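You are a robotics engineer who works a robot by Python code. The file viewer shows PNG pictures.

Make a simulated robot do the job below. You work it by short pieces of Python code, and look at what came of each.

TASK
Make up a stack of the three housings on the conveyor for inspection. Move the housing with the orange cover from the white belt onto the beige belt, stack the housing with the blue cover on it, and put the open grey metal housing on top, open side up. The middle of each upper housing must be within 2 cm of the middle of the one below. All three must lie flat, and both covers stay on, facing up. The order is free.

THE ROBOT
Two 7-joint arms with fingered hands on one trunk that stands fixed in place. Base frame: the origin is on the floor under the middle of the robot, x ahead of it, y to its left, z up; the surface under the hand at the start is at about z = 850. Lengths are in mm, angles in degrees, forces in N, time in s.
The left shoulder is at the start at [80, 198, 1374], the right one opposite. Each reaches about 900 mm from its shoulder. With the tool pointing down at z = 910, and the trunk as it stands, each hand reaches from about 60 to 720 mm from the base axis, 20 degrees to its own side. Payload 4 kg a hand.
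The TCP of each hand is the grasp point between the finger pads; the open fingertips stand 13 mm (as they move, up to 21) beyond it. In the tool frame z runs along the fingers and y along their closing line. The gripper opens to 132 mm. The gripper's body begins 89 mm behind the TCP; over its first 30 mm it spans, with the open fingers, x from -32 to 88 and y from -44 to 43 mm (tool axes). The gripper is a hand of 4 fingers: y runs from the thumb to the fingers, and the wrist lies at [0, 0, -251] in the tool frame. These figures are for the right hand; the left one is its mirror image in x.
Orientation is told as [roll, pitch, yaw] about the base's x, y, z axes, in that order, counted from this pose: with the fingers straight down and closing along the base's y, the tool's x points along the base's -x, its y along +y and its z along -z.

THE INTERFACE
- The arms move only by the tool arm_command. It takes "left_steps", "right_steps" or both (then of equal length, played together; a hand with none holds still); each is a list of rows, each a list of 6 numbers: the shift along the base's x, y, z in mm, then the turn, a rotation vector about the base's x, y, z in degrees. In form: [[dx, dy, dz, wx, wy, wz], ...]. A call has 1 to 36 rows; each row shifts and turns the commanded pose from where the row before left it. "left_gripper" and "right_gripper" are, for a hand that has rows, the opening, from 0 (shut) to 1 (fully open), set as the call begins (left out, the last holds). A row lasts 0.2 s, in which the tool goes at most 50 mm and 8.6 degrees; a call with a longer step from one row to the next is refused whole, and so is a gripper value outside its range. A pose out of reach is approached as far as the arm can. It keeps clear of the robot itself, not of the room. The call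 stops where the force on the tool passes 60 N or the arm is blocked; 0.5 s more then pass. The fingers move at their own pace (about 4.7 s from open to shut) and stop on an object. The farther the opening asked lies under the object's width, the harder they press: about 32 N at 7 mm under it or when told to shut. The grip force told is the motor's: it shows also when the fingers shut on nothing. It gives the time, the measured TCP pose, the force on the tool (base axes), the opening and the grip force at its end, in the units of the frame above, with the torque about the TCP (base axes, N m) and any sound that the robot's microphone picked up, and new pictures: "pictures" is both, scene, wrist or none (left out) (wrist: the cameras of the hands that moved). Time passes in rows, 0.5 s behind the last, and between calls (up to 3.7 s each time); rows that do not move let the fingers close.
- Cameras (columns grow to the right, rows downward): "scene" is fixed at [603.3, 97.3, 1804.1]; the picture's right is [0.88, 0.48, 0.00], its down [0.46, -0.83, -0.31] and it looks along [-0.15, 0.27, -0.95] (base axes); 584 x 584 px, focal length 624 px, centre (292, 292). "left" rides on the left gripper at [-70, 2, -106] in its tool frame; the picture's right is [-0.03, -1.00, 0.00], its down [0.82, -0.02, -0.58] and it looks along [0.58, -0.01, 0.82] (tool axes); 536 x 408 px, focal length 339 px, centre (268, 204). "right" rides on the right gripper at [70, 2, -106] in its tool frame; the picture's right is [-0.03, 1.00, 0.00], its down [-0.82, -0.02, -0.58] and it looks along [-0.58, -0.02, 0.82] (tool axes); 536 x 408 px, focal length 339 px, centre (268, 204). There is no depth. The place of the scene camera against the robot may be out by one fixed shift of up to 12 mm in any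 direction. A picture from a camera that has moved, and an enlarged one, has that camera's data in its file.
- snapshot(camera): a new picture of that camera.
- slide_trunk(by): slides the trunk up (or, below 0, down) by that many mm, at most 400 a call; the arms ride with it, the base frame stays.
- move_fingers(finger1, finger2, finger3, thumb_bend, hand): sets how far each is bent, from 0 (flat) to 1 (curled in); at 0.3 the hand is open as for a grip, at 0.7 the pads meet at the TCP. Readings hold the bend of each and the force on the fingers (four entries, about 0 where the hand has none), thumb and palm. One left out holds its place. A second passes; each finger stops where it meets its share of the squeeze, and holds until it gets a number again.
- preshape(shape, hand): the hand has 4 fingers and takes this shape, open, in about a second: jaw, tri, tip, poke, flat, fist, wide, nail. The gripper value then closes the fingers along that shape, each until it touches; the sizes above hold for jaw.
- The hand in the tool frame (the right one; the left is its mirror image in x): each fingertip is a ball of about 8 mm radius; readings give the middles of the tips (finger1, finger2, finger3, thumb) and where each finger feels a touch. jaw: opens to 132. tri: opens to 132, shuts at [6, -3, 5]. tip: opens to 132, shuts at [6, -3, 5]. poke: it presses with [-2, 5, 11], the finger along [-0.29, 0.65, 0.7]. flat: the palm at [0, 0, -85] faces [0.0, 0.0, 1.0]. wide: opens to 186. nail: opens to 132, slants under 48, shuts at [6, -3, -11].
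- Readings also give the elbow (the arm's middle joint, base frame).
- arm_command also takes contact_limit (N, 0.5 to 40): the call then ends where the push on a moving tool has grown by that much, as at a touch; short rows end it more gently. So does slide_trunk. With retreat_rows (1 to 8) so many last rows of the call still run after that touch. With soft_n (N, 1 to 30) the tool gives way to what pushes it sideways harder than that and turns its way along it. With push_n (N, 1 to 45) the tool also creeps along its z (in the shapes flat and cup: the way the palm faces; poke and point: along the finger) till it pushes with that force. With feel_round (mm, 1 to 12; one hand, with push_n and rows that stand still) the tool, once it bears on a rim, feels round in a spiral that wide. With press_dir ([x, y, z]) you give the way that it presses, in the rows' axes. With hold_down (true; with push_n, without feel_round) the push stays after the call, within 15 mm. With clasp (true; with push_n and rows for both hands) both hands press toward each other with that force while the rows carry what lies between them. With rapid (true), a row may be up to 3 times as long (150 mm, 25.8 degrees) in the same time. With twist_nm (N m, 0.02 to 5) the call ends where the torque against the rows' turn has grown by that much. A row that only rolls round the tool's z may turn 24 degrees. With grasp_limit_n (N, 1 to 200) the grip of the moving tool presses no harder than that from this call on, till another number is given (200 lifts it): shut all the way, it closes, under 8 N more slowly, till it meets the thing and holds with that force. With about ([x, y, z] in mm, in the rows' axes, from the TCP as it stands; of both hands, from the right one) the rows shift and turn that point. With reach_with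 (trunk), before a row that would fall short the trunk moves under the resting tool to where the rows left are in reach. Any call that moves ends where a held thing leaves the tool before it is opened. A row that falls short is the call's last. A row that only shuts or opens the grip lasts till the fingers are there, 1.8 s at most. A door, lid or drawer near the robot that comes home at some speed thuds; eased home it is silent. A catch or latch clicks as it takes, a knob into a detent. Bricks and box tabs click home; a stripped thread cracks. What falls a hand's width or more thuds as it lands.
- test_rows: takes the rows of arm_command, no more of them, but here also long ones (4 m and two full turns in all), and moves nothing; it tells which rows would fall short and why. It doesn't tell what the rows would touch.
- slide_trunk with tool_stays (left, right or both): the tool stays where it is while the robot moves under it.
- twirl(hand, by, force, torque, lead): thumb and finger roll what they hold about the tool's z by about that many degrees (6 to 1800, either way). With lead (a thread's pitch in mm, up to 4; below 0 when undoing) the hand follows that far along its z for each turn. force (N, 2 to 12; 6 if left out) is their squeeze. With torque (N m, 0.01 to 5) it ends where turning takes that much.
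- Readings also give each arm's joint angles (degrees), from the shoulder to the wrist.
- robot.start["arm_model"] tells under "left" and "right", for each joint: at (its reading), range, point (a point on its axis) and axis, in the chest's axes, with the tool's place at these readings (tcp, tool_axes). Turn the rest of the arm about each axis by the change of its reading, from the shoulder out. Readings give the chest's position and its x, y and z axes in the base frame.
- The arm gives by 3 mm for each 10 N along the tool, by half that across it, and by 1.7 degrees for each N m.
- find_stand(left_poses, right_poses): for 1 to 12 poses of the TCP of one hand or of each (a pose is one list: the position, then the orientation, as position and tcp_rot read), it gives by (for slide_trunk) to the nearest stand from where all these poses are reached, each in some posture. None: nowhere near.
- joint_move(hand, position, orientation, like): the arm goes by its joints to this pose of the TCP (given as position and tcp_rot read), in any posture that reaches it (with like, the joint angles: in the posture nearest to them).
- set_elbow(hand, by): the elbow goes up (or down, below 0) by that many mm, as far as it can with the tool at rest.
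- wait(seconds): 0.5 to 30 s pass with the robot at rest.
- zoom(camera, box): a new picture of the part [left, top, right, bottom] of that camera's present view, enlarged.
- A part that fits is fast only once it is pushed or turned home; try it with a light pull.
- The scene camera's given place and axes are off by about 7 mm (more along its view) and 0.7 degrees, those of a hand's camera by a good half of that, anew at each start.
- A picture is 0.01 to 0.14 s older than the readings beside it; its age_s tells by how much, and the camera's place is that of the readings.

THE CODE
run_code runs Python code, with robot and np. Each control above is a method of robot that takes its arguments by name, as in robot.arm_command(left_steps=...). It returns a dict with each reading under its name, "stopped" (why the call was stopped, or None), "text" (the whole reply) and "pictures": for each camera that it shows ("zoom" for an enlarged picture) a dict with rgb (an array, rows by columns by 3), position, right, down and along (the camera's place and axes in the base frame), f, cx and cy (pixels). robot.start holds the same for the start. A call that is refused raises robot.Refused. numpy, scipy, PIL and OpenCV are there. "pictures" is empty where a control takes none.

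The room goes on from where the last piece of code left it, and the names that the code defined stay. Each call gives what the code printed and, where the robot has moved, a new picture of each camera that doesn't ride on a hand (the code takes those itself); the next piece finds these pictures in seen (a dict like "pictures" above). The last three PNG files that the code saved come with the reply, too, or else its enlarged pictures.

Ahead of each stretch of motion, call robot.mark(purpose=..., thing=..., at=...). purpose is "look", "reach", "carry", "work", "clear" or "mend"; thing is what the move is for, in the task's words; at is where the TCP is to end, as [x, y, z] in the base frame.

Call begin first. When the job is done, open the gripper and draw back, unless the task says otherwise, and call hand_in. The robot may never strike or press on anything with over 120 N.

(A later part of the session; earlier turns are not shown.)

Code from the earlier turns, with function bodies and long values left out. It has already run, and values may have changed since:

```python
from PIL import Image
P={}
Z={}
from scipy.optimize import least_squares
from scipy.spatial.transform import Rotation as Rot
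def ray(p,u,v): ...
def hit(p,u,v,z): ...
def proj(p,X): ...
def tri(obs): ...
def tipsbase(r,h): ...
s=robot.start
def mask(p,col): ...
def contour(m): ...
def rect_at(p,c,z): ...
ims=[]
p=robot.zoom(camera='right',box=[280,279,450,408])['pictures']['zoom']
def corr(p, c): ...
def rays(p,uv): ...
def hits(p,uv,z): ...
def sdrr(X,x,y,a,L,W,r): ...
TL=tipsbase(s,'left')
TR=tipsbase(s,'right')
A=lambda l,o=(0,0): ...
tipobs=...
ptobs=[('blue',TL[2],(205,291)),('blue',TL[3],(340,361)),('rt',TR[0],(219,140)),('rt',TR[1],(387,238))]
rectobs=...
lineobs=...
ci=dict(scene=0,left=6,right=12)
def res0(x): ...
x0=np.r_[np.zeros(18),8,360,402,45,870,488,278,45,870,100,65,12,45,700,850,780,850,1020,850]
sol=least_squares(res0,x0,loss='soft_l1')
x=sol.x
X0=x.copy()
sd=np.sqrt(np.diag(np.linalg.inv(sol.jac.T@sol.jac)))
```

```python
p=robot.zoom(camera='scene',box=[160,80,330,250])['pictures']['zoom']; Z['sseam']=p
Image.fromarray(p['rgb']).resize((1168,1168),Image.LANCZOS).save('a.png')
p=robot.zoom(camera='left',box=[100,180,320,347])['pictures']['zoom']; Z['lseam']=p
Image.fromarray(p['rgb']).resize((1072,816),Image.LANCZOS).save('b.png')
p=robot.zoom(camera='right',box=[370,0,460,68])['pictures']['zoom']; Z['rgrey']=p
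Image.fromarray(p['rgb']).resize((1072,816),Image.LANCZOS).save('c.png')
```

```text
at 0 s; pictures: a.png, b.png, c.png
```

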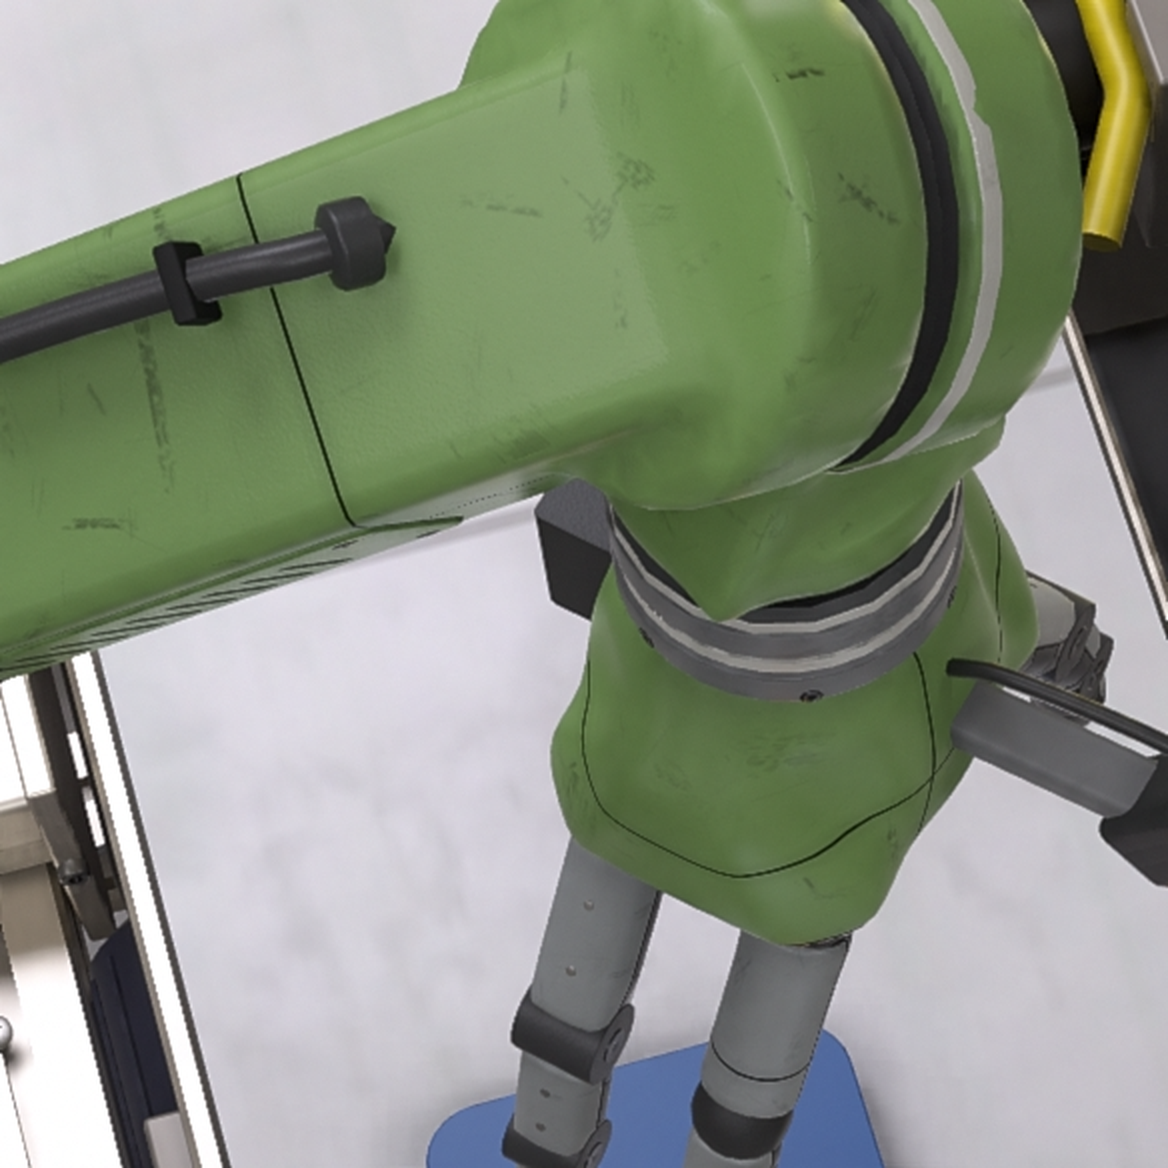

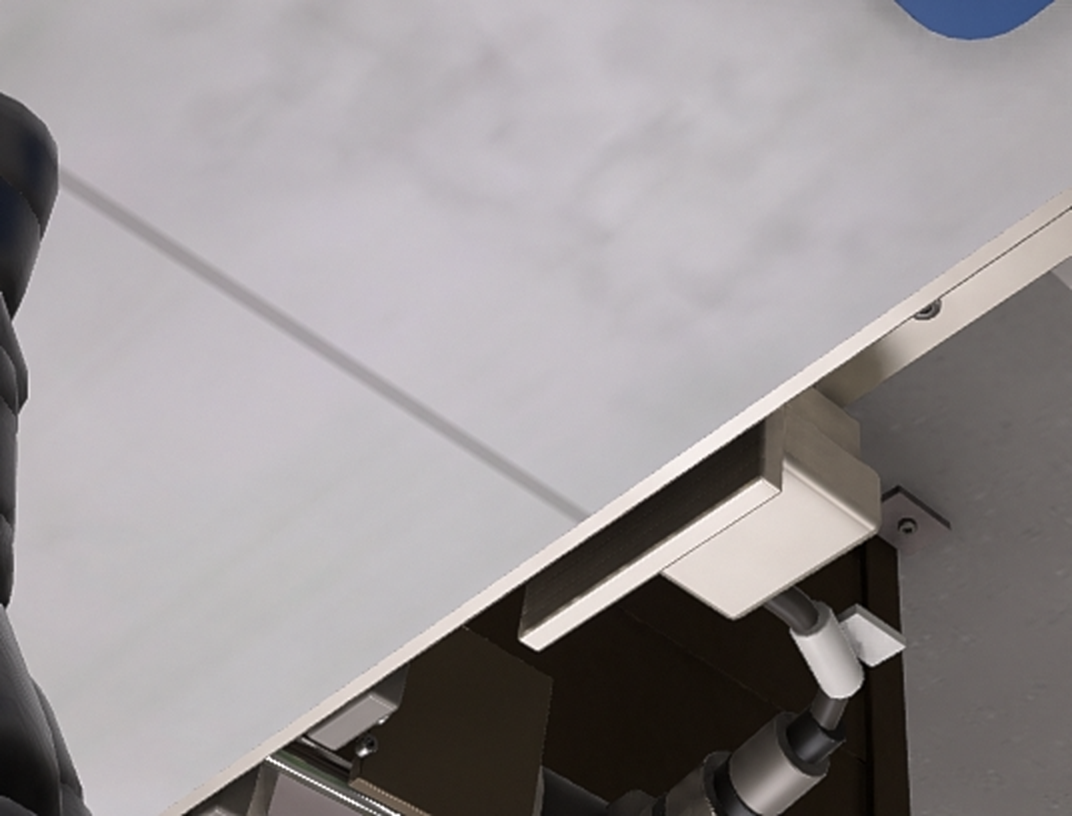

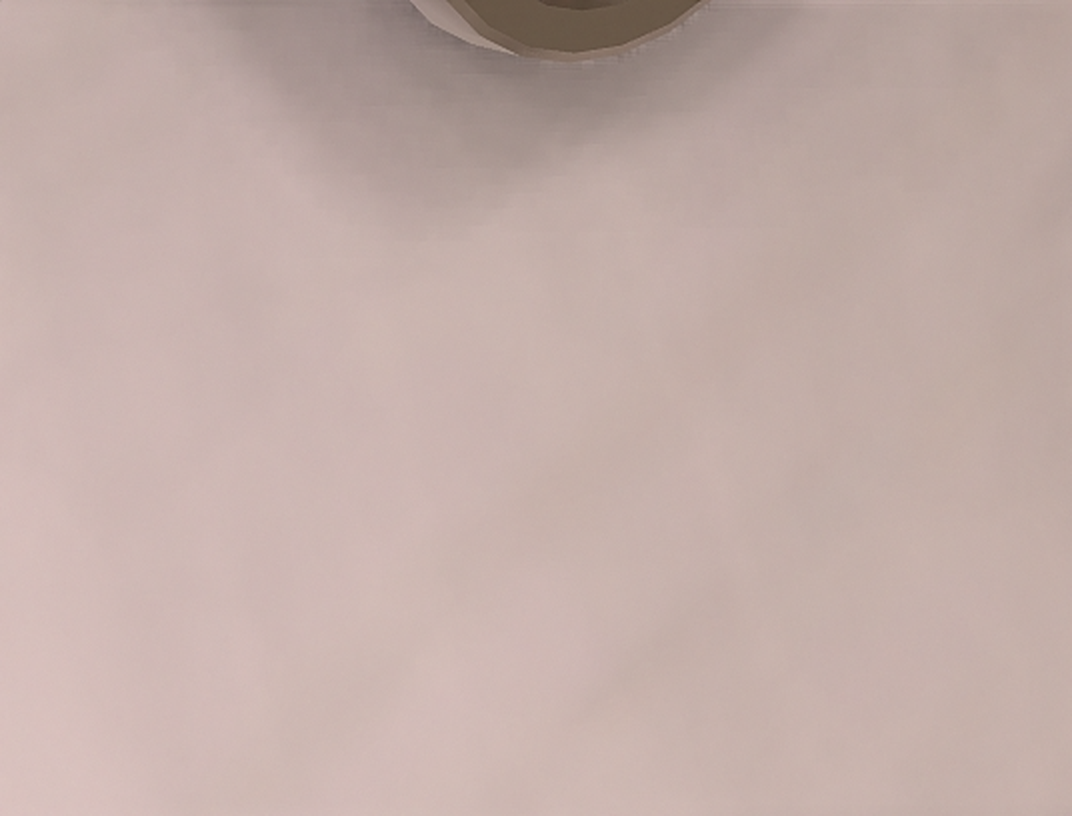

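```python
cS,cL,cR=X0[0:6],X0[6:12],X0[12:18]
def st(X): X=np.atleast_2d(X); return np.stack([(X[:,0]+X[:,1])/2**.5,(X[:,1]-X[:,0])/2**.5],1)
def xy(s_,t_): return np.array([(s_-t_)/2**.5,(s_+t_)/2**.5])
for z in [830,840,850,860]:
    print(z,st(hits(corr(Z['sseam'],cS),A([(420,546),(530,516),(1050,380)])/2,z)).ravel(),st(hits(corr(Z['lseam'],cL),A([(64,179),(320,346),(580,515)])/2,z)).ravel())
guv=A([(134,165),(145,134),(175,116),(245,97),(315,80),(345,85),(367,112),(408,255),(448,400),(445,440),(415,464),(340,486),(265,505),(235,500),(212,470),(172,320)])
for z in [850,860]:
    Xg=hits(corr(Z['grey'],cS),guv,z)
    so=least_squares(lambda q:sdrr(Xg,*q),[550,180,-45,100,65,12]); print(z,so.x,np.abs(so.fun).max())
for h in ['left','right']:
  for s_ in [815,830,845,860,880]:
    for t_ in ([85,0,-60] if h=='left' else [-195]):
        poses=[[*xy(s_,t_),z,0,0,45] for z in (860,920)]
        r=robot.find_stand(**{h+'_poses':[list(map(float,q)) for q in poses]}); print(h,s_,t_,r['text'])
```

```text
830 [521.21 232.88 550.69 233.15 691.17 232.79] [577.69 240.48 508.47 240.02 426.12 239.31]
840 [520.96 226.95 550.14 227.22 689.19 226.86] [579.3  231.02 512.47 230.58 432.97 229.89]
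850 [520.72 221.02 549.6  221.29 687.22 220.93] [580.91 221.56 516.48 221.14 439.82 220.47]
860 [520.48 215.09 549.06 215.36 685.24 215.01] [582.53 212.1  520.48 211.69 446.67 211.05]
850 [539.73 178.79 -45.85 101.39  62.94  12.78] 0.40660370039384297
860 [540.34 178.03 -45.85 100.33  62.28  12.65] 0.4023697823121779
left 815 85 by: None
left 815 0 by: None
left 815 -60 by: None
left 830 85 by: None
left 830 0 by: None
left 830 -60 by: None
left 845 85 by: None
left 845 0 by: None
left 845 -60 by: None
left 860 85 by: None
left 860 0 by: None
left 860 -60 by: None
left 880 85 by: None
left 880 0 by: None
left 880 -60 by: None
right 815 -195 by: None
right 830 -195 by: None
right 845 -195 by: None
right 860 -195 by: None
right 880 -195 by: None
at 0 s; pictures: scene
```

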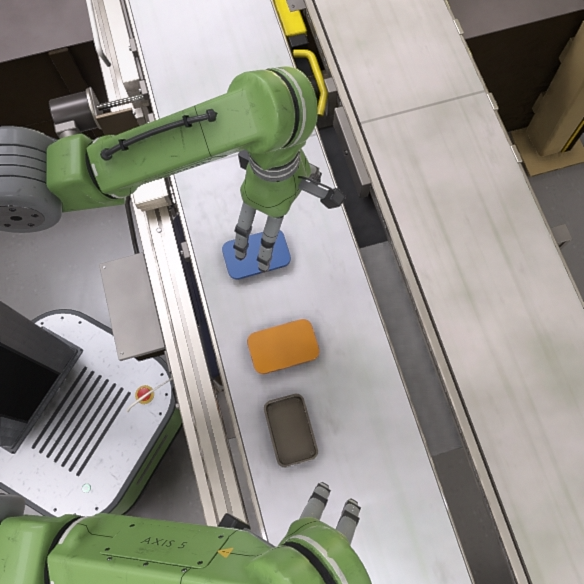

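```python
AM=s['arm_model']
def fk(h,q,chest):
    m=AM[h]; R=np.eye(3); t=np.zeros(3); pts=[]
    for i in range(7):
        a=np.array(m['axis'][i]);a/=np.linalg.norm(a);p=np.array(m['point'][i])
        pts.append(R@p+t)
        Ri=Rot.from_rotvec(a*np.radians(q[i]-m['at'][i])).as_matrix()
        t=t+R@(p-Ri@p); R=R@Ri
    Rc=np.array(s['chest axes']).T
    return Rc@(R@np.array(m['tcp'])+t)+chest, Rc@R@np.array(m['tool_axes']).T, np.array(pts)@Rc.T+chest
def Rtool(rpy): return Rot.from_euler('xyz',rpy,degrees=True).as_matrix()@np.diag([-1,1,-1])
def ik(h,pos,rpy,chest,q0):
    rg=np.array(AM[h]['range']); Rt=Rtool(rpy)
    def f(q):
        p,R,_=fk(h,q,chest)
        return np.r_[p-pos,10*np.degrees(Rot.from_matrix(R@Rt.T).as_rotvec()),0.005*(q-q0)]
    so=least_squares(f,np.clip(q0,rg[:,0]+3.1,rg[:,1]-3.1),bounds=(rg[:,0]+3,rg[:,1]-3))
    return so.x,np.linalg.norm(so.fun[:3]),np.linalg.norm(so.fun[3:6])/10
ch=np.array(s['chest position']); q0=np.array(s['left_joint angles'])
print(fk('left',q0,ch)[:2])
for dz in [0,-100,-200,-260]:
    for s_ in [815,835,850]:
        for pit in [0,-5,-10,-15]:
            print(dz,s_,pit,*ik('left',np.r_[xy(s_,83),865],[0,pit,45],ch+[0,0,dz],q0))
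for s_ in [780,800,815,835,850]:
    print(s_,[(pit,robot.find_stand(left_poses=[[*map(float,xy(s_,83)),865.,0,pit,45]])['text']) for pit in [0,-5,-10,-15,-20]])
```

```text
(array([ 389.14,  416.53, 1008.21]), array([[-1.,  0.,  0.],
       [ 0.,  1.,  0.],
       [-0.,  0., -1.]]))
0 815 0 [ 45.04  67.34 -12.1   18.86  25.45 -87.15 115.41] 20.148789167548156 0.81075334958646
0 815 -5 [ 45.04  66.59 -12.07  18.87  23.06 -80.79 113.02] 3.1530834718480736 0.12153687601493408
0 815 -10 [ 45.05  44.69  13.56  22.71  24.32 -84.19 114.27] 0.003682747038607718 0.00010720472300428474
0 815 -15 [ 45.05  33.58  24.16  26.53  23.53 -82.05 113.48] 0.002255228619891625 4.773497744045434e-05
0 835 0 [ 45.04  67.89 -12.11  18.87  25.41 -87.04 115.37] 36.070501870782365 1.450460978801456
0 835 -5 [ 45.04  67.19 -12.1   18.86  23.03 -80.72 112.99] 19.17287714618218 0.7388301902733544
0 835 -10 [ 45.04  66.3  -12.06  18.87  20.74 -74.23 110.69] 2.796489289926911 0.1019559159315074
0 835 -15 [ 45.05  44.78  12.7   22.95  21.79 -77.24 111.74] 0.003844804333296558 0.00010085891811100194
0 850 0 [ 45.04  68.28 -12.1   18.86  25.36 -86.93 115.33] 48.05602535786311 1.9311458326590856
0 850 -5 [ 45.04  67.6  -12.1   18.87  23.01 -80.65 112.97] 31.233692608254486 1.2029822240986658
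0 850 -10 [ 45.04  66.75 -12.1   18.87  20.73 -74.2  110.68] 14.943262428014275 0.5448330772731046
0 850 -15 [ 45.04  60.99  -6.07  19.44  19.24 -69.77 109.18] 0.01963770514711875 0.0006364882468412918
-100 815 0 [  45.04   60.33    8.02   19.93   34.09 -107.07  124.06] 0.005255130751705905 0.00020634668679916278
-100 815 -5 [  45.04   45.78   24.31   23.41   34.25 -107.39  124.21] 0.0023785593807048528 8.108686788071336e-05
-100 815 -10 [  45.05   35.84   33.78   27.15   33.1  -104.99  123.06] 0.0016497487600772584 4.7032862254202906e-05
-100 815 -15 [  45.05   27.64   40.46   30.99   31.41 -101.33  121.36] 0.001289931464385429 2.8336698390478333e-05
-100 835 0 [ 45.04  76.15 -12.09  18.86  30.45 -99.22 120.42] 9.509319937789401 0.4042979178217296
-100 835 -5 [  45.04   58.76    9.54   20.57   31.26 -101.03  121.22] 0.004801996749953454 0.00017936288495537522
-100 835 -10 [  45.04   45.06   24.33   24.24   31.12 -100.71  121.08] 0.0023768822945998756 7.466006688260318e-05
-100 835 -15 [ 45.05  35.45  33.15  27.99  29.91 -97.97 119.86] 0.0016866475627667534 4.231424041477689e-05
-100 850 0 [ 45.04  76.42 -12.1   18.87  30.29 -98.86 120.26] 21.85683580119617 0.9281795025871393
-100 850 -5 [ 45.04  75.93 -12.08  18.86  27.65 -92.66 117.61] 4.060736066765196 0.16818923061472274
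-100 850 -10 [ 45.04  53.91  14.6   21.93  29.25 -96.44 119.2 ] 0.0036664439590999563 0.00012490483748325167
-100 850 -15 [ 45.04  42.14  26.47  25.67  28.6  -94.92 118.56] 0.002177984367621157 6.0111064808065186e-05
-200 815 0 [  45.04   57.35   23.78   20.09   44.71 -126.39  134.68] 0.002551334900820499 0.00010364211559495775
-200 815 -5 [  45.04   46.63   35.31   23.29   43.73 -124.8   133.7 ] 0.0016632962204954599 6.33146559404441e-05
-200 815 -10 [  45.04   37.88   43.39   27.06   41.95 -121.81  131.91] 0.0012618920691762642 4.325271502153665e-05
-200 815 -15 [  45.05   30.17   49.48   31.13   39.73 -117.91  129.68] 0.0010241520119653857 2.9739284725042975e-05
-200 835 0 [  45.04   72.58    4.54   18.82   39.86 -118.15  129.82] 0.006868087611418633 0.0002875776917857948
-200 835 -5 [  45.04   56.29   24.18   21.43   40.68 -119.61  130.64] 0.002516320654695697 9.716400531931101e-05
-200 835 -10 [  45.04   45.84   34.94   24.88   39.63 -117.73  129.59] 0.0016861813844023673 5.898167900324055e-05
-200 835 -15 [  45.04   37.25   42.56   28.67   37.88 -114.5   127.83] 0.0012955932287059952 3.9166611273986544e-05
-200 850 0 [  45.04   85.    -12.09   18.86   36.3  -111.51  126.27] 8.175232047706725 0.3570163427658381
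-200 850 -5 [  45.04   66.     12.44   19.94   37.79 -114.36  127.76] 0.004271300036559704 0.00017040066918433974
-200 850 -10 [  45.04   52.72   27.34   23.14   37.66 -114.09  127.62] 0.0022259248184608974 8.006721635267746e-05
-200 850 -15 [  45.04   43.05   36.64   26.77   36.35 -111.59  126.31] 0.0015873818786432143 4.981636207586296e-05
-260 815 0 [  45.04   61.45   26.89   18.19   50.71 -135.5   140.68] 0.0023230147684373714 0.00010040127169948952
-260 815 -5 [  45.04   51.07   38.37   21.11   49.49 -133.72  139.45] 0.0015539395075415334 6.556847027203505e-05
-260 815 -10 [  45.04   42.44   46.51   24.9    47.5  -130.75  137.46] 0.0011942234132570498 4.740839871615815e-05
-260 815 -15 [  45.05   34.74   52.69   29.11   45.05 -126.92  135.01] 0.0009764222715279765 3.4682028573371484e-05
-260 835 0 [  45.04   75.25    8.56   18.19   45.5  -127.66  135.47] 0.005414427296649947 0.00022989040053818965
-260 835 -5 [  45.04   60.36   26.92   20.18   46.   -128.44  135.97] 0.0023277158311000704 9.528635488442403e-05
-260 835 -10 [  45.04   50.18   37.68   23.42   44.77 -126.49  134.73] 0.0015923545469294959 6.14821133399865e-05
-260 835 -15 [  45.04   41.66   45.41   27.21   42.84 -123.3   132.79] 0.001234006794370836 4.318651510142709e-05
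-260 850 0 [  45.04   90.25  -12.09   18.86   40.55 -119.39  130.52] 6.103821213632515 0.2677079343867501
-260 850 -5 [  45.04   69.42   15.5    19.33   42.8  -123.24  132.76] 0.0037602311511915785 0.00015459428464180376
-260 850 -10 [  45.04   56.8    29.95   22.17   42.49 -122.73  132.45] 0.002083661788632779 8.035981531726046e-05
-260 850 -15 [  45.04   47.29   39.32   25.7    41.04 -120.23  131.  ] 0.0015065265013886632 5.292759126155425e-05
780 [(0, 'by: -200.0'), (-5, 'by: -200.0'), (-10, 'by: -200.0'), (-15, 'by: -200.0'), (-20, 'by: -200.0')]
800 [(0, 'by: -200.0'), (-5, 'by: -200.0'), (-10, 'by: -200.0'), (-15, 'by: -200.0'), (-20, 'by: -200.0')]
815 [(0, 'by: None'), (-5, 'by: -200.0'), (-10, 'by: -200.0'), (-15, 'by: -200.0'), (-20, 'by: -200.0')]
835 [(0, 'by: None'), (-5, 'by: None'), (-10, 'by: -200.0'), (-15, 'by: -200.0'), (-20, 'by: -200.0')]
850 [(0, 'by: None'), (-5, 'by: None'), (-10, 'by: -200.0'), (-15, 'by: -200.0'), (-20, 'by: -200.0')]
at 0 s; pictures: scene
```

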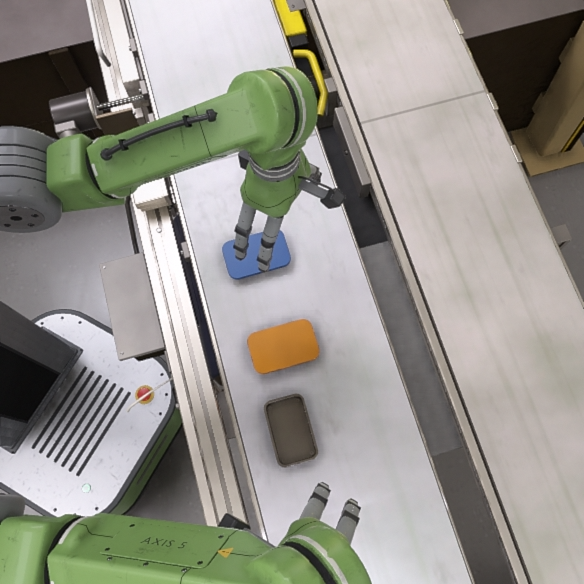

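```python
ch2=ch+[0,0,-200]; qr=np.array(s['right_joint angles'])
def show(n,h,pos,rpy,c,q):
    q,e1,e2=ik(h,np.array(pos,float),rpy,c,q); print(n,q.round(),round(e1,1),round(e2,1),'j3,j4 z',fk(h,q,c)[2][2:4,2].round()); return q
show('R stay','right',s['right_position'],[0,0,0],ch2,qr)
show('R away','right',[620,-130,1040],[0,0,0],ch2,qr)
q=show('L stay','left',s['left_position'],[0,0,0],ch2,q0)
show('orange45','left',[468,285,865],[0,0,45],ch2,q)
q=show('orange','left',[468,285,865],[0,0,-135],ch2,q)
for z in (865,900,940): q=show('place','left',[*xy(822,83),z],[0,0,-45],ch2,q)
show('blue','left',[355,399,865],[0,0,-135],ch2,q)
show('grey','left',[540,178,865],[0,0,-45],ch2,q)
# skirt height
for cam,n,k,uv in [(cS,'blue',0,A([(200,433),(290,405),(400,372),(460,354)])),(cL,'lorange',1,A([(100,0),(160,105),(215,197)]))]:
    o=X0[19+4*k:23+4*k]
    print(n,[(d,sdrr(hits(corr(Z[n],cam),uv,o[3]-d),*o[:3],*X0[27:30]).mean().round(2)) for d in (0,4,6,8,10,12)])
p=robot.zoom(camera='scene',box=[226,262,256,292])['pictures']['zoom']
p2=robot.zoom(camera='left',box=[215,50,295,111])['pictures']['zoom']
Image.fromarray(p['rgb']).save('a.png');Image.fromarray(p2['rgb']).resize((1072,816),Image.LANCZOS).save('b.png')
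p3=robot.zoom(camera='scene',box=[0,150,300,450])['pictures']['zoom'];Image.fromarray(p3['rgb']).resize((1168,1168),Image.LANCZOS).save('c.png')
```

```text
R stay [-24.  78.  27.  12. 111. 158.  45.] 0.0 0.0 j3,j4 z [1138. 1217.]
R away [ -7.  51.  62.   5. 108. 161.  26.] 20.4 0.9 j3,j4 z [1067. 1166.]
L stay [  36.   20.   92.    5.   71. -161.  126.] 111.8 0.4 j3,j4 z [1015. 1111.]
orange45 [  17.  -16.   92.   34.   53. -138.  169.] 61.0 2.4 j3,j4 z [1012. 1005.]
orange [  13.  -20.   92.   45.   71. -161.   14.] 9.9 0.3 j3,j4 z [1015.  999.]
place [  45.   62.   19.   19.   43. -124.   43.] 0.0 0.0 j3,j4 z [1093. 1101.]
place [  45.   63.   22.   16.   46. -128.   46.] 0.0 0.0 j3,j4 z [1098. 1122.]
place [  45.   67.   24.   13.   48. -132.   48.] 0.0 0.0 j3,j4 z [1109. 1150.]
blue [  36.  -36.   92.   63.   71. -161.  -10.] 30.4 1.3 j3,j4 z [1038.  973.]
grey [  -2.   -2.   92.   21.   57. -144.  104.] 0.0 0.0 j3,j4 z [1005. 1042.]
blue [(0, np.float64(2.13)), (4, np.float64(0.69)), (6, np.float64(-0.03)), (8, np.float64(-0.75)), (10, np.float64(-1.47)), (12, np.float64(-2.19))]
lorange [(0, np.float64(1.71)), (4, np.float64(0.75)), (6, np.float64(0.28)), (8, np.float64(-0.18)), (10, np.float64(-0.61)), (12, np.float64(-1.01))]
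at 0 s; pictures: a.png, b.png, c.png
```

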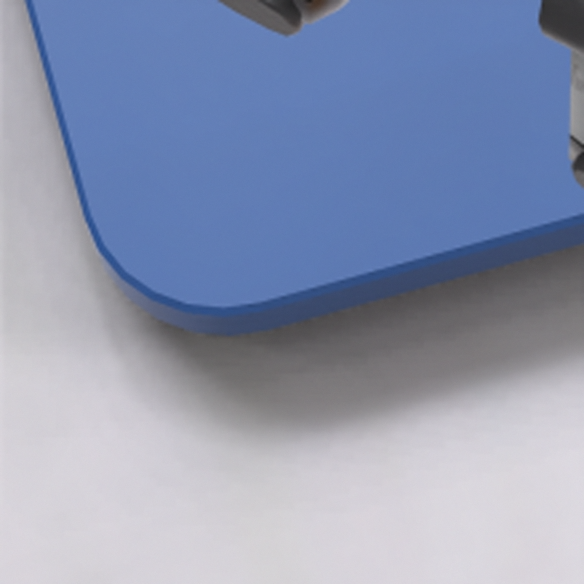

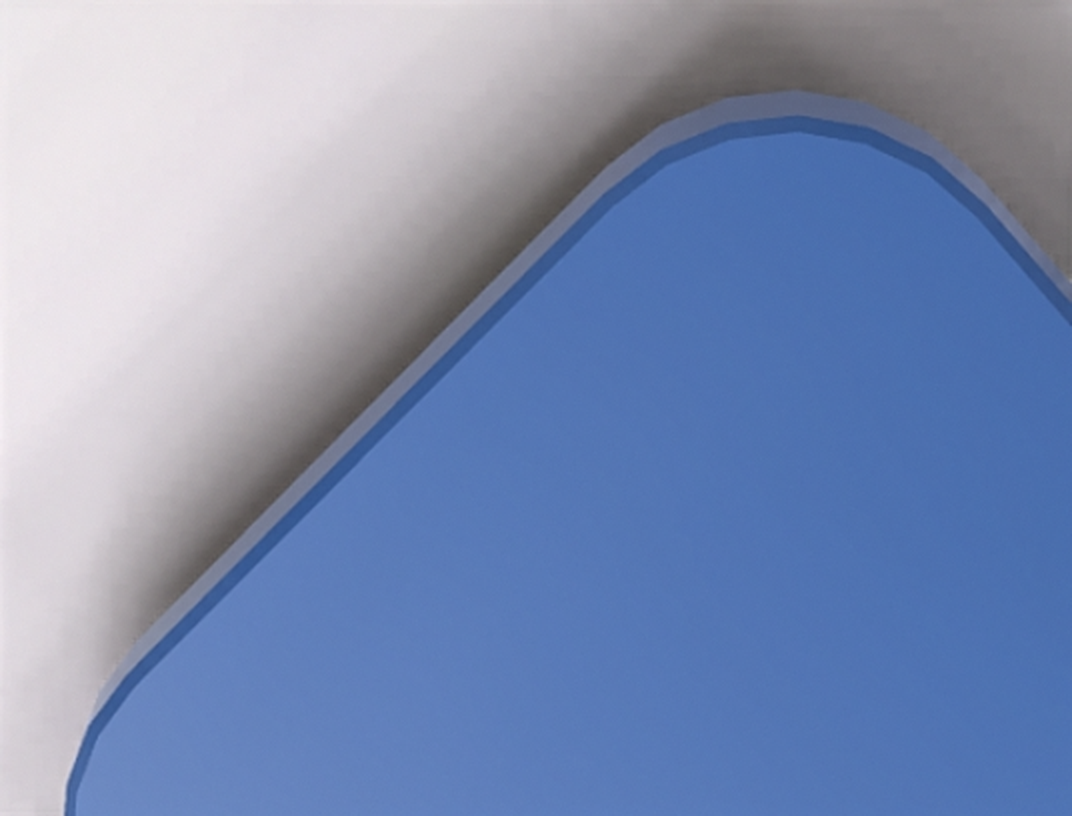

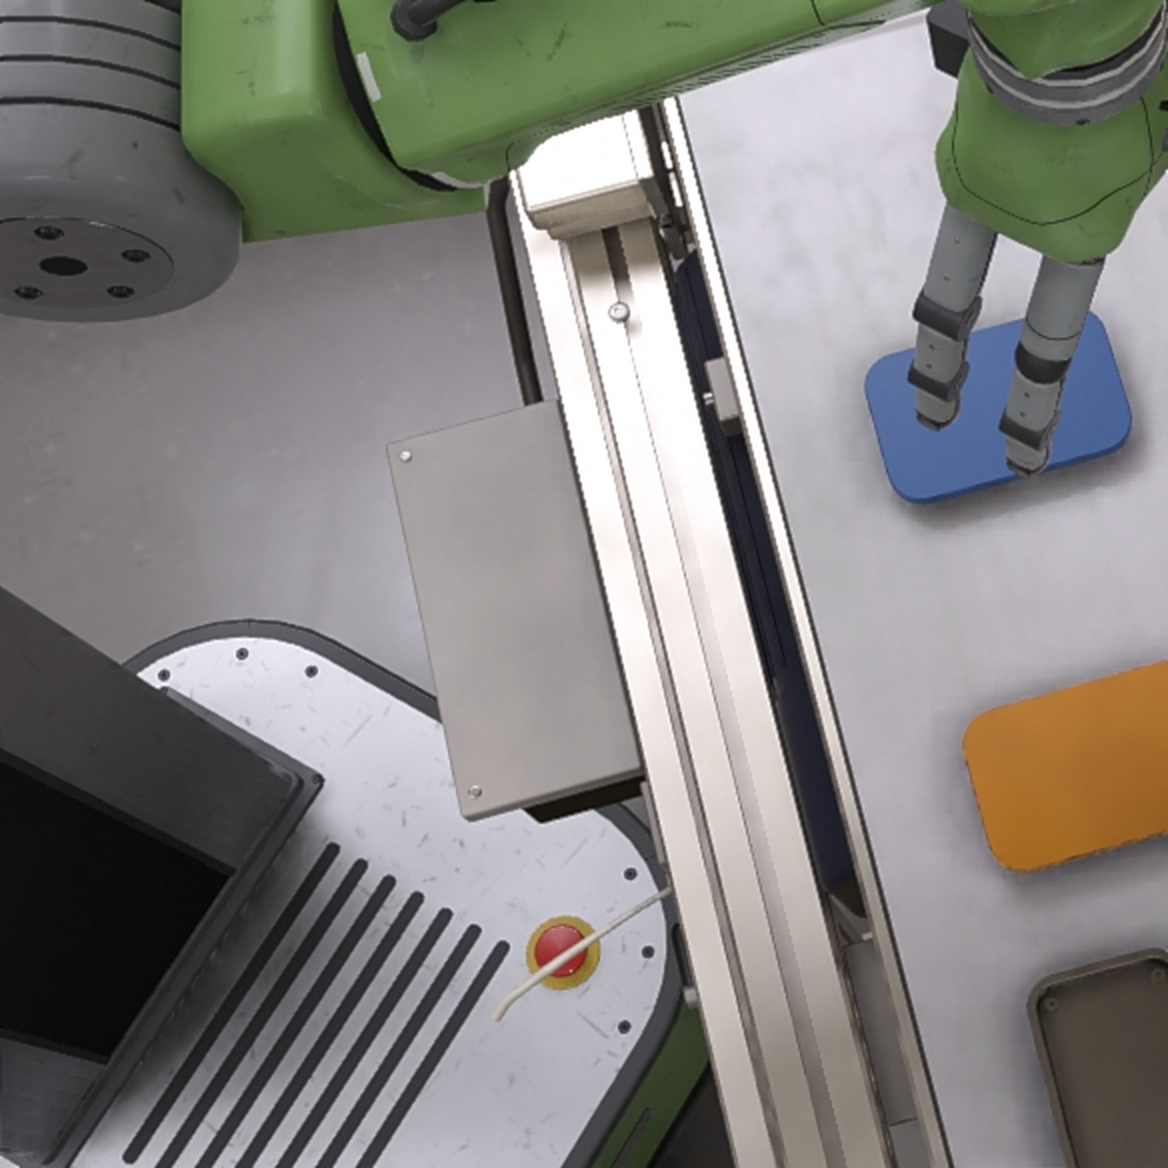

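```python
for dz in [-80,-100,-120,-140,-160]:
    c=ch+[0,0,dz]; print('dz',dz)
    q=show(' L stay','left',s['left_position'],[0,0,0],c,q0)
    q[6]=0
    for z in (865,890): show(' orange','left',[468,285,z],[0,0,-135],c,q)
    for z in (865,890): show(' blue','left',[355,399,z],[0,0,-135],c,q)
    for s_ in (818,826,840): show(f' place{s_}','left',[*xy(s_,83),865],[0,0,-45],c,q)
pp=[[468,285,865,0,0,-135],[355,399,865,0,0,-135],[540,178,865,0,0,-45]]
for s_,rpy in [(800,[0,0,-45]),(808,[0,0,-45]),(820,[5,0,-45]),(820,[10,0,-45])]:
    print(s_,rpy,robot.find_stand(left_poses=pp+[[*map(float,xy(s_,83)),865]+rpy])['text'])
```

```text
dz -80
 L stay [  36.  -21.   92.   48.   71. -161.  126.] 34.0 1.0 j3,j4 z [1137. 1115.]
 orange [  13.  -20.   71.   56.   52. -137.   -6.] 0.0 0.0 j3,j4 z [1135. 1059.]
 orange [  13.  -20.   75.   56.   56. -143.   -2.] 0.0 0.0 j3,j4 z [1136. 1068.]
 blue [  36.  -32.   70.   73.   57. -144.  -24.] 0.0 0.0 j3,j4 z [1151. 1041.]
 blue [  36.  -33.   74.   72.   63. -151.  -19.] 0.0 0.0 j3,j4 z [1152. 1050.]
 place818 [ 45.  72.  -9.  19.  30. -98.  30.] 0.0 0.0 j3,j4 z [1241. 1196.]
 place826 [ 45.  74. -12.  19.  29. -97.  29.] 6.4 0.3 j3,j4 z [1248. 1201.]
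 place840 [ 45.  75. -12.  19.  29. -97.  29.] 17.9 0.8 j3,j4 z [1248. 1203.]
dz -100
 L stay [  36.  -18.   92.   45.   71. -161.  126.] 49.7 1.4 j3,j4 z [1113. 1102.]
 orange [  13.  -21.   75.   55.   55. -142.   -3.] 0.0 0.0 j3,j4 z [1116. 1047.]
 orange [  13.  -21.   79.   54.   59. -147.    2.] 0.0 0.0 j3,j4 z [1116. 1059.]
 blue [  36.  -33.   74.   72.   61. -150.  -20.] 0.0 0.0 j3,j4 z [1132. 1028.]
 blue [  36.  -34.   79.   71.   67. -156.  -14.] 0.0 0.0 j3,j4 z [1134. 1041.]
 place818 [  45.   63.    5.   19.   33. -105.   33.] 0.0 0.0 j3,j4 z [1198. 1169.]
 place826 [ 45.  76. -12.  19.  31. -99.  31.] 2.1 0.1 j3,j4 z [1232. 1191.]
 place840 [ 45.  76. -12.  19.  30. -99.  30.] 13.6 0.6 j3,j4 z [1233. 1192.]
dz -120
 L stay [  36.  -14.   92.   41.   71. -161.  126.] 65.2 1.6 j3,j4 z [1090. 1091.]
 orange [  13.  -21.   79.   54.   58. -145.    0.] 0.0 0.0 j3,j4 z [1096. 1038.]
 orange [  13.  -22.   84.   51.   62. -150.    4.] 0.0 0.0 j3,j4 z [1097. 1052.]
 blue [  36.  -34.   78.   71.   66. -155.  -16.] 0.0 0.0 j3,j4 z [1113. 1018.]
 blue [  36.  -36.   85.   68.   71. -160.  -11.] 0.0 0.0 j3,j4 z [1117. 1035.]
 place818 [  45.   61.   11.   18.   35. -110.   35.] 0.0 0.0 j3,j4 z [1171. 1152.]
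 place826 [  45.   70.   -1.   18.   33. -105.   33.] 0.0 0.0 j3,j4 z [1196. 1168.]
 place840 [  45.   78.  -12.   19.   32. -102.   31.] 9.8 0.4 j3,j4 z [1218. 1182.]
dz -140
 L stay [  36.   -8.   92.   35.   71. -161.  126.] 80.2 1.6 j3,j4 z [1067. 1084.]
 orange [  13.  -22.   84.   51.   61. -149.    3.] 0.0 0.0 j3,j4 z [1077. 1030.]
 orange [  13.  -22.   90.   47.   64. -153.    7.] 0.0 0.0 j3,j4 z [1078. 1046.]
 blue [  36.  -35.   84.   68.   69. -159.  -12.] 0.0 0.0 j3,j4 z [1096. 1012.]
 blue [  36.  -38.   92.   63.   71. -161.  -10.] 1.7 0.1 j3,j4 z [1101. 1031.]
 place818 [  45.   59.   16.   17.   37. -113.   37.] 0.0 0.0 j3,j4 z [1147. 1139.]
 place826 [  45.   66.    7.   17.   36. -110.   35.] 0.0 0.0 j3,j4 z [1166. 1151.]
 place840 [  45.   80.  -12.   19.   33. -104.   33.] 6.5 0.3 j3,j4 z [1203. 1172.]
dz -160
 L stay [  36.    0.   92.   26.   71. -161.  126.] 94.2 1.1 j3,j4 z [1045. 1087.]
 orange [  13.  -23.   90.   47.   62. -151.    5.] 0.0 0.0 j3,j4 z [1058. 1026.]
 orange [  13.  -21.   92.   46.   70. -160.   12.] 0.0 0.0 j3,j4 z [1057. 1035.]
 blue [  36.  -38.   91.   64.   71. -161.  -10.] 0.0 0.0 j3,j4 z [1080. 1008.]
 blue [  36.  -37.   92.   63.   71. -161.  -10.] 18.1 0.8 j3,j4 z [1079. 1012.]
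 place818 [  45.   59.   20.   16.   39. -116.   39.] 0.0 0.0 j3,j4 z [1126. 1129.]
 place826 [  45.   65.   12.   16.   37. -113.   37.] 0.0 0.0 j3,j4 z [1142. 1138.]
 place840 [  45.   81.  -12.   19.   34. -107.   34.] 3.8 0.2 j3,j4 z [1188. 1163.]
800 [0, 0, -45] by: None
808 [0, 0, -45] by: None
820 [5, 0, -45] by: None
820 [10, 0, -45] by: -100.0
at 0 s; pictures: scene
```

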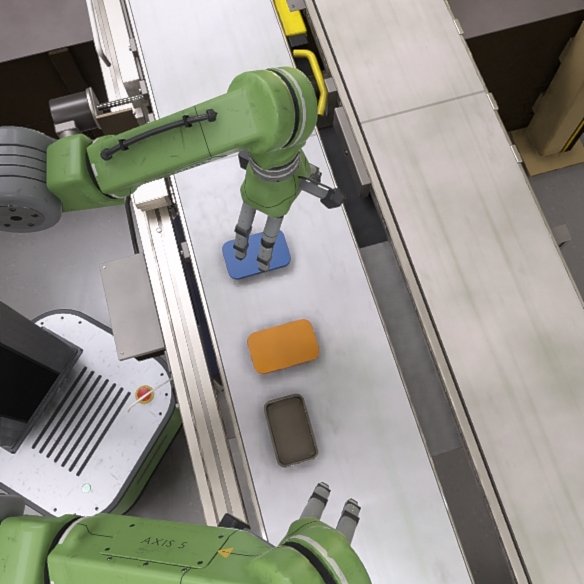

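```python
p0=np.array(s['left_position'])
for dz in (100,120,140,200):
    for s_ in (812,820,828,836):
        tgt=np.r_[xy(s_,83),865+dz]
        mid=np.r_[xy(740,83),865+dz]
        r=robot.test_rows(left_steps=[[*map(float,mid-p0),0,0,-45],[*map(float,tgt-mid),0,0,0]])
        print(dz,s_,r['text'])
print(r.keys())
```

```text
100 812 every row is in reach
left fingertips at the last pose, as now bent (base frame): [[580.0, 671.0, 962.0], [554.0, 697.0, 962.0], [450.0, 592.0, 961.0], [475.0, 567.0, 961.0]]
100 820 every row is in reach
left fingertips at the last pose, as now bent (base frame): [[585.0, 677.0, 962.0], [560.0, 702.0, 962.0], [455.0, 598.0, 961.0], [481.0, 572.0, 961.0]]
100 828 every row is in reach
left fingertips at the last pose, as now bent (base frame): [[591.0, 682.0, 962.0], [566.0, 708.0, 962.0], [461.0, 603.0, 961.0], [486.0, 578.0, 961.0]]
100 836 left hand would fall short: row 2 (row 2: the arm is stretched; short by 11.0 mm and 0.0 degrees; the last pose is in reach with the trunk moved by -50.0 mm; with reach_with the robot looks for a place from which the rows are in reach)
left fingertips at the last pose, as now bent (base frame): [[597.0, 688.0, 962.0], [571.0, 714.0, 962.0], [467.0, 609.0, 961.0], [492.0, 584.0, 961.0]]
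120 812 every row is in reach
left fingertips at the last pose, as now bent (base frame): [[580.0, 671.0, 982.0], [554.0, 697.0, 982.0], [450.0, 592.0, 981.0], [475.0, 567.0, 981.0]]
120 820 every row is in reach
left fingertips at the last pose, as now bent (base frame): [[585.0, 677.0, 982.0], [560.0, 702.0, 982.0], [455.0, 598.0, 981.0], [481.0, 572.0, 981.0]]
120 828 every row is in reach
left fingertips at the last pose, as now bent (base frame): [[591.0, 682.0, 982.0], [566.0, 708.0, 982.0], [461.0, 603.0, 981.0], [486.0, 578.0, 981.0]]
120 836 left hand would fall short: row 2 (row 2: the arm is stretched; short by 6.0 mm and 0.0 degrees; the last pose is in reach with the trunk moved by -50.0 mm; with reach_with the robot looks for a place from which the rows are in reach)
left fingertips at the last pose, as now bent (base frame): [[597.0, 688.0, 982.0], [571.0, 714.0, 982.0], [467.0, 609.0, 981.0], [492.0, 584.0, 981.0]]
140 812 every row is in reach
left fingertips at the last pose, as now bent (base frame): [[580.0, 671.0, 1002.0], [554.0, 697.0, 1002.0], [450.0, 592.0, 1001.0], [475.0, 567.0, 1001.0]]
140 820 every row is in reach
left fingertips at the last pose, as now bent (base frame): [[585.0, 677.0, 1002.0], [560.0, 702.0, 1002.0], [455.0, 598.0, 1001.0], [481.0, 572.0, 1001.0]]
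140 828 every row is in reach
left fingertips at the last pose, as now bent (base frame): [[591.0, 682.0, 1002.0], [566.0, 708.0, 1002.0], [461.0, 603.0, 1001.0], [486.0, 578.0, 1001.0]]
140 836 every row is in reach
left fingertips at the last pose, as now bent (base frame): [[597.0, 688.0, 1002.0], [571.0, 714.0, 1002.0], [467.0, 609.0, 1001.0], [492.0, 584.0, 1001.0]]
200 812 every row is in reach
left fingertips at the last pose, as now bent (base frame): [[580.0, 671.0, 1062.0], [554.0, 697.0, 1062.0], [450.0, 592.0, 1061.0], [475.0, 567.0, 1061.0]]
200 820 every row is in reach
left fingertips at the last pose, as now bent (base frame): [[585.0, 677.0, 1062.0], [560.0, 702.0, 1062.0], [455.0, 598.0, 1061.0], [481.0, 572.0, 1061.0]]
200 828 every row is in reach
left fingertips at the last pose, as now bent (base frame): [[591.0, 682.0, 1062.0], [566.0, 708.0, 1062.0], [461.0, 603.0, 1061.0], [486.0, 578.0, 1061.0]]
200 836 every row is in reach
left fingertips at the last pose, as now bent (base frame): [[597.0, 688.0, 1062.0], [571.0, 714.0, 1062.0], [467.0, 609.0, 1061.0], [492.0, 584.0, 1061.0]]
dict_keys(['stopped', 'text', 'every row is in reach', 'left fingertips at the last pose, as now bent (base frame)', 'pictures'])
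at 0 s; pictures: scene
```

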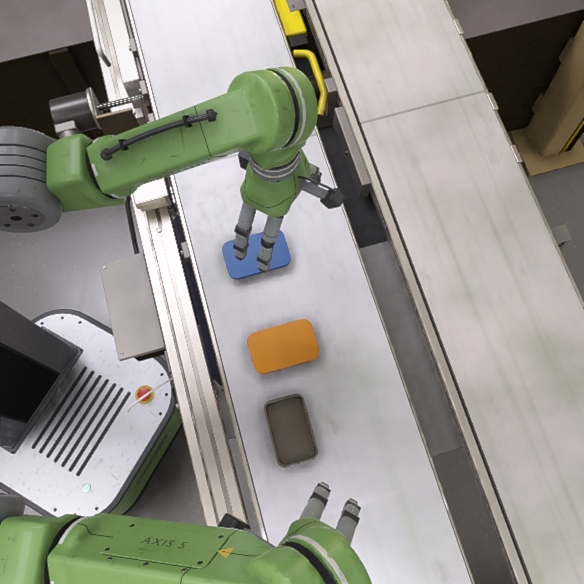

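```python
last=s
def brief(r,h='left'):
    global last; last=r
    print('stopped:',r['stopped'],'| t',r.get('clock'),'chest',r.get('chest position'))
    for k in ['position','tcp_rot','ft_force','torque','grip_width','gripper_force','finger forces','fingertips','joint angles']: print('  ',k,r.get(h+'_'+k))
    ex=[l for l in r['text'].split('\n') if not l.split(':')[0] in s]
    print('  ',ex)
def path(pts,n=None,vmax=40,wmax=8.0,ease=True):
    # pts: list of [x,y,z,yaw]; Bezier through control points, eased in time
    from math import comb
    pts=np.array(pts,float);k=len(pts)-1
    for m in ([n] if n else range(3,37)):
        tt=(np.arange(m)+.5)/m
        w=np.clip(np.minimum(tt,1-tt)/0.22,0.15,1) if ease else np.ones(m)
        u=np.r_[0,np.cumsum(w)/w.sum()]
        B=sum(np.outer(comb(k,i)*u**i*(1-u)**(k-i),pts[i]) for i in range(k+1))
        d=np.diff(B,axis=0)
        if np.linalg.norm(d[:,:3],axis=1).max()<=vmax and np.abs(d[:,3]).max()<=wmax: break
    return [[float(a),float(b),float(c),0.,0.,float(e)] for a,b,c,e in d]
def cur(h='left'): return np.r_[last[h+'_position'],last[h+'_tcp_rot'][2]]
L=path([cur(),[432,347,1028,-62]]); Rr=path([cur('right'),[630,-130,1090,0]],n=len(L))
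t=robot.test_rows(left_steps=L,right_steps=Rr); print(len(L),t['text'])
if 'every row is in reach' in t['text']:
    robot.mark(purpose='reach',thing='housing with the orange cover',at=[468,285,868])
    r=robot.arm_command(left_steps=L,right_steps=Rr,left_gripper=0.68); brief(r); print(r['right_position'])
    if r['stopped'] is None and r['left_position'][2]>1020:
        r=robot.slide_trunk(by=-125); brief(r); print(r['right_position'])
        p=robot.snapshot(camera='left')['pictures']['left']; P['l1']=p
        Image.fromarray(p['rgb']).resize((1072,816),Image.LANCZOS).save('a.png')
```

```text
10 every row is in reach
left fingertips at the last pose, as now bent (base frame): [[505.0, 364.0, 1024.0], [488.0, 396.0, 1024.0], [358.0, 327.0, 1024.0], [375.0, 295.0, 1024.0]]
right fingertips at the last pose, as now bent (base frame): [[611.0, -57.0, 1086.0], [647.0, -57.0, 1086.0], [647.0, -205.0, 1086.0], [611.0, -205.0, 1086.0]]
stopped: None | t 3.2 chest [4.1, -0.4, 1374.1]
   position [431.5, 344.6, 1029.3]
   tcp_rot [-0.1, 0.0, -62.2]
   ft_force [-0.3, 0.2, -0.5]
   torque [0.02, 0.0, 0.03]
   grip_width 89.4
   gripper_force 0.1
   finger forces [0.0, 0.1, 0.0, 0.0, 0.0, 0.0]
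   fingertips [[-17.9, 53.2, 6.1], [18.8, 53.0, 5.4], [18.3, -52.8, 6.1], [-17.6, -52.8, 6.3]]
   joint angles [22.8, -25.9, 86.6, 56.9, 72.5, -162.2, 77.7]
   ["left joints allow a turn about the tool's z of: [250.0, -100.0]", "right joints allow a turn about the tool's z of: [150.0, -220.0]"]
[628.5, -130.6, 1092.5]
stopped: None | t 5.3 chest [3.1, -0.6, 1252.2]
   position [430.8, 344.4, 905.4]
   tcp_rot [0.0, 0.0, -62.2]
   ft_force [0.3, 0.1, 0.3]
   torque [0.04, -0.01, -0.01]
   grip_width 89.4
   gripper_force 0.0
   finger forces [0.0, 0.1, 0.0, 0.0, 0.0, 0.1]
   fingertips [[-17.9, 53.2, 6.1], [18.8, 53.0, 5.4], [18.3, -52.8, 6.1], [-17.6, -52.8, 6.3]]
   joint angles [22.8, -25.5, 85.3, 58.1, 73.2, -162.9, 78.4]
   []
[629.3, -129.7, 968.4]
at 5 s; pictures: scene, a.png
```

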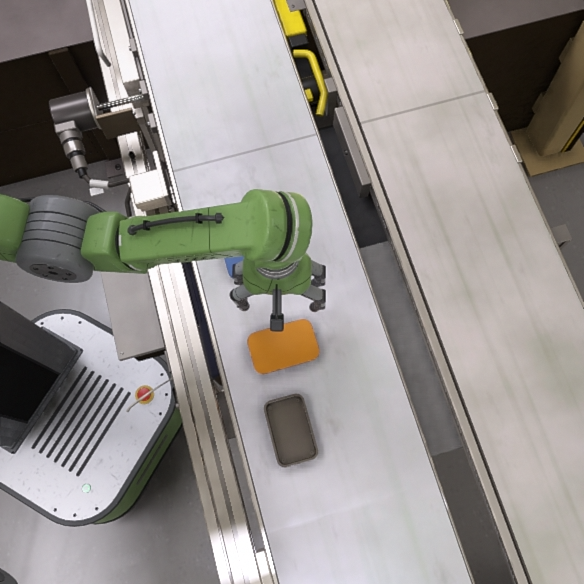

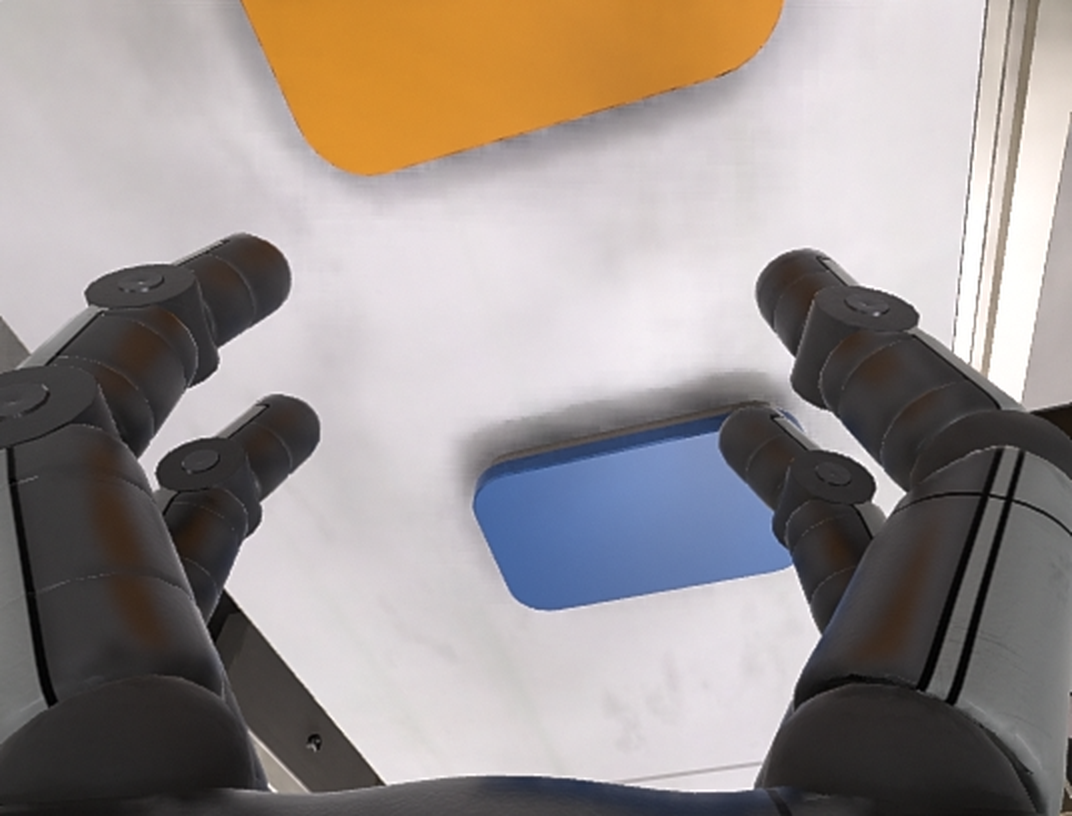

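```python
def zm(cam,box,name,fn,g=1.0):
    p=robot.zoom(camera=cam,box=box)['pictures']['zoom']; Z[name]=p
    im=Image.fromarray(np.clip(255*(p['rgb']/255.)**g,0,255).astype(np.uint8)); im.resize((im.width*2,im.height*2),Image.LANCZOS).save(fn); return p
zm('left',[228,195,318,263],'l1side','a.png',0.7)
zm('left',[225,180,415,324],'l1blue','b.png')
zm('left',[290,340,379,408],'l1seam','c.png');
```

```text
at 5 s; pictures: a.png, b.png, c.png
```

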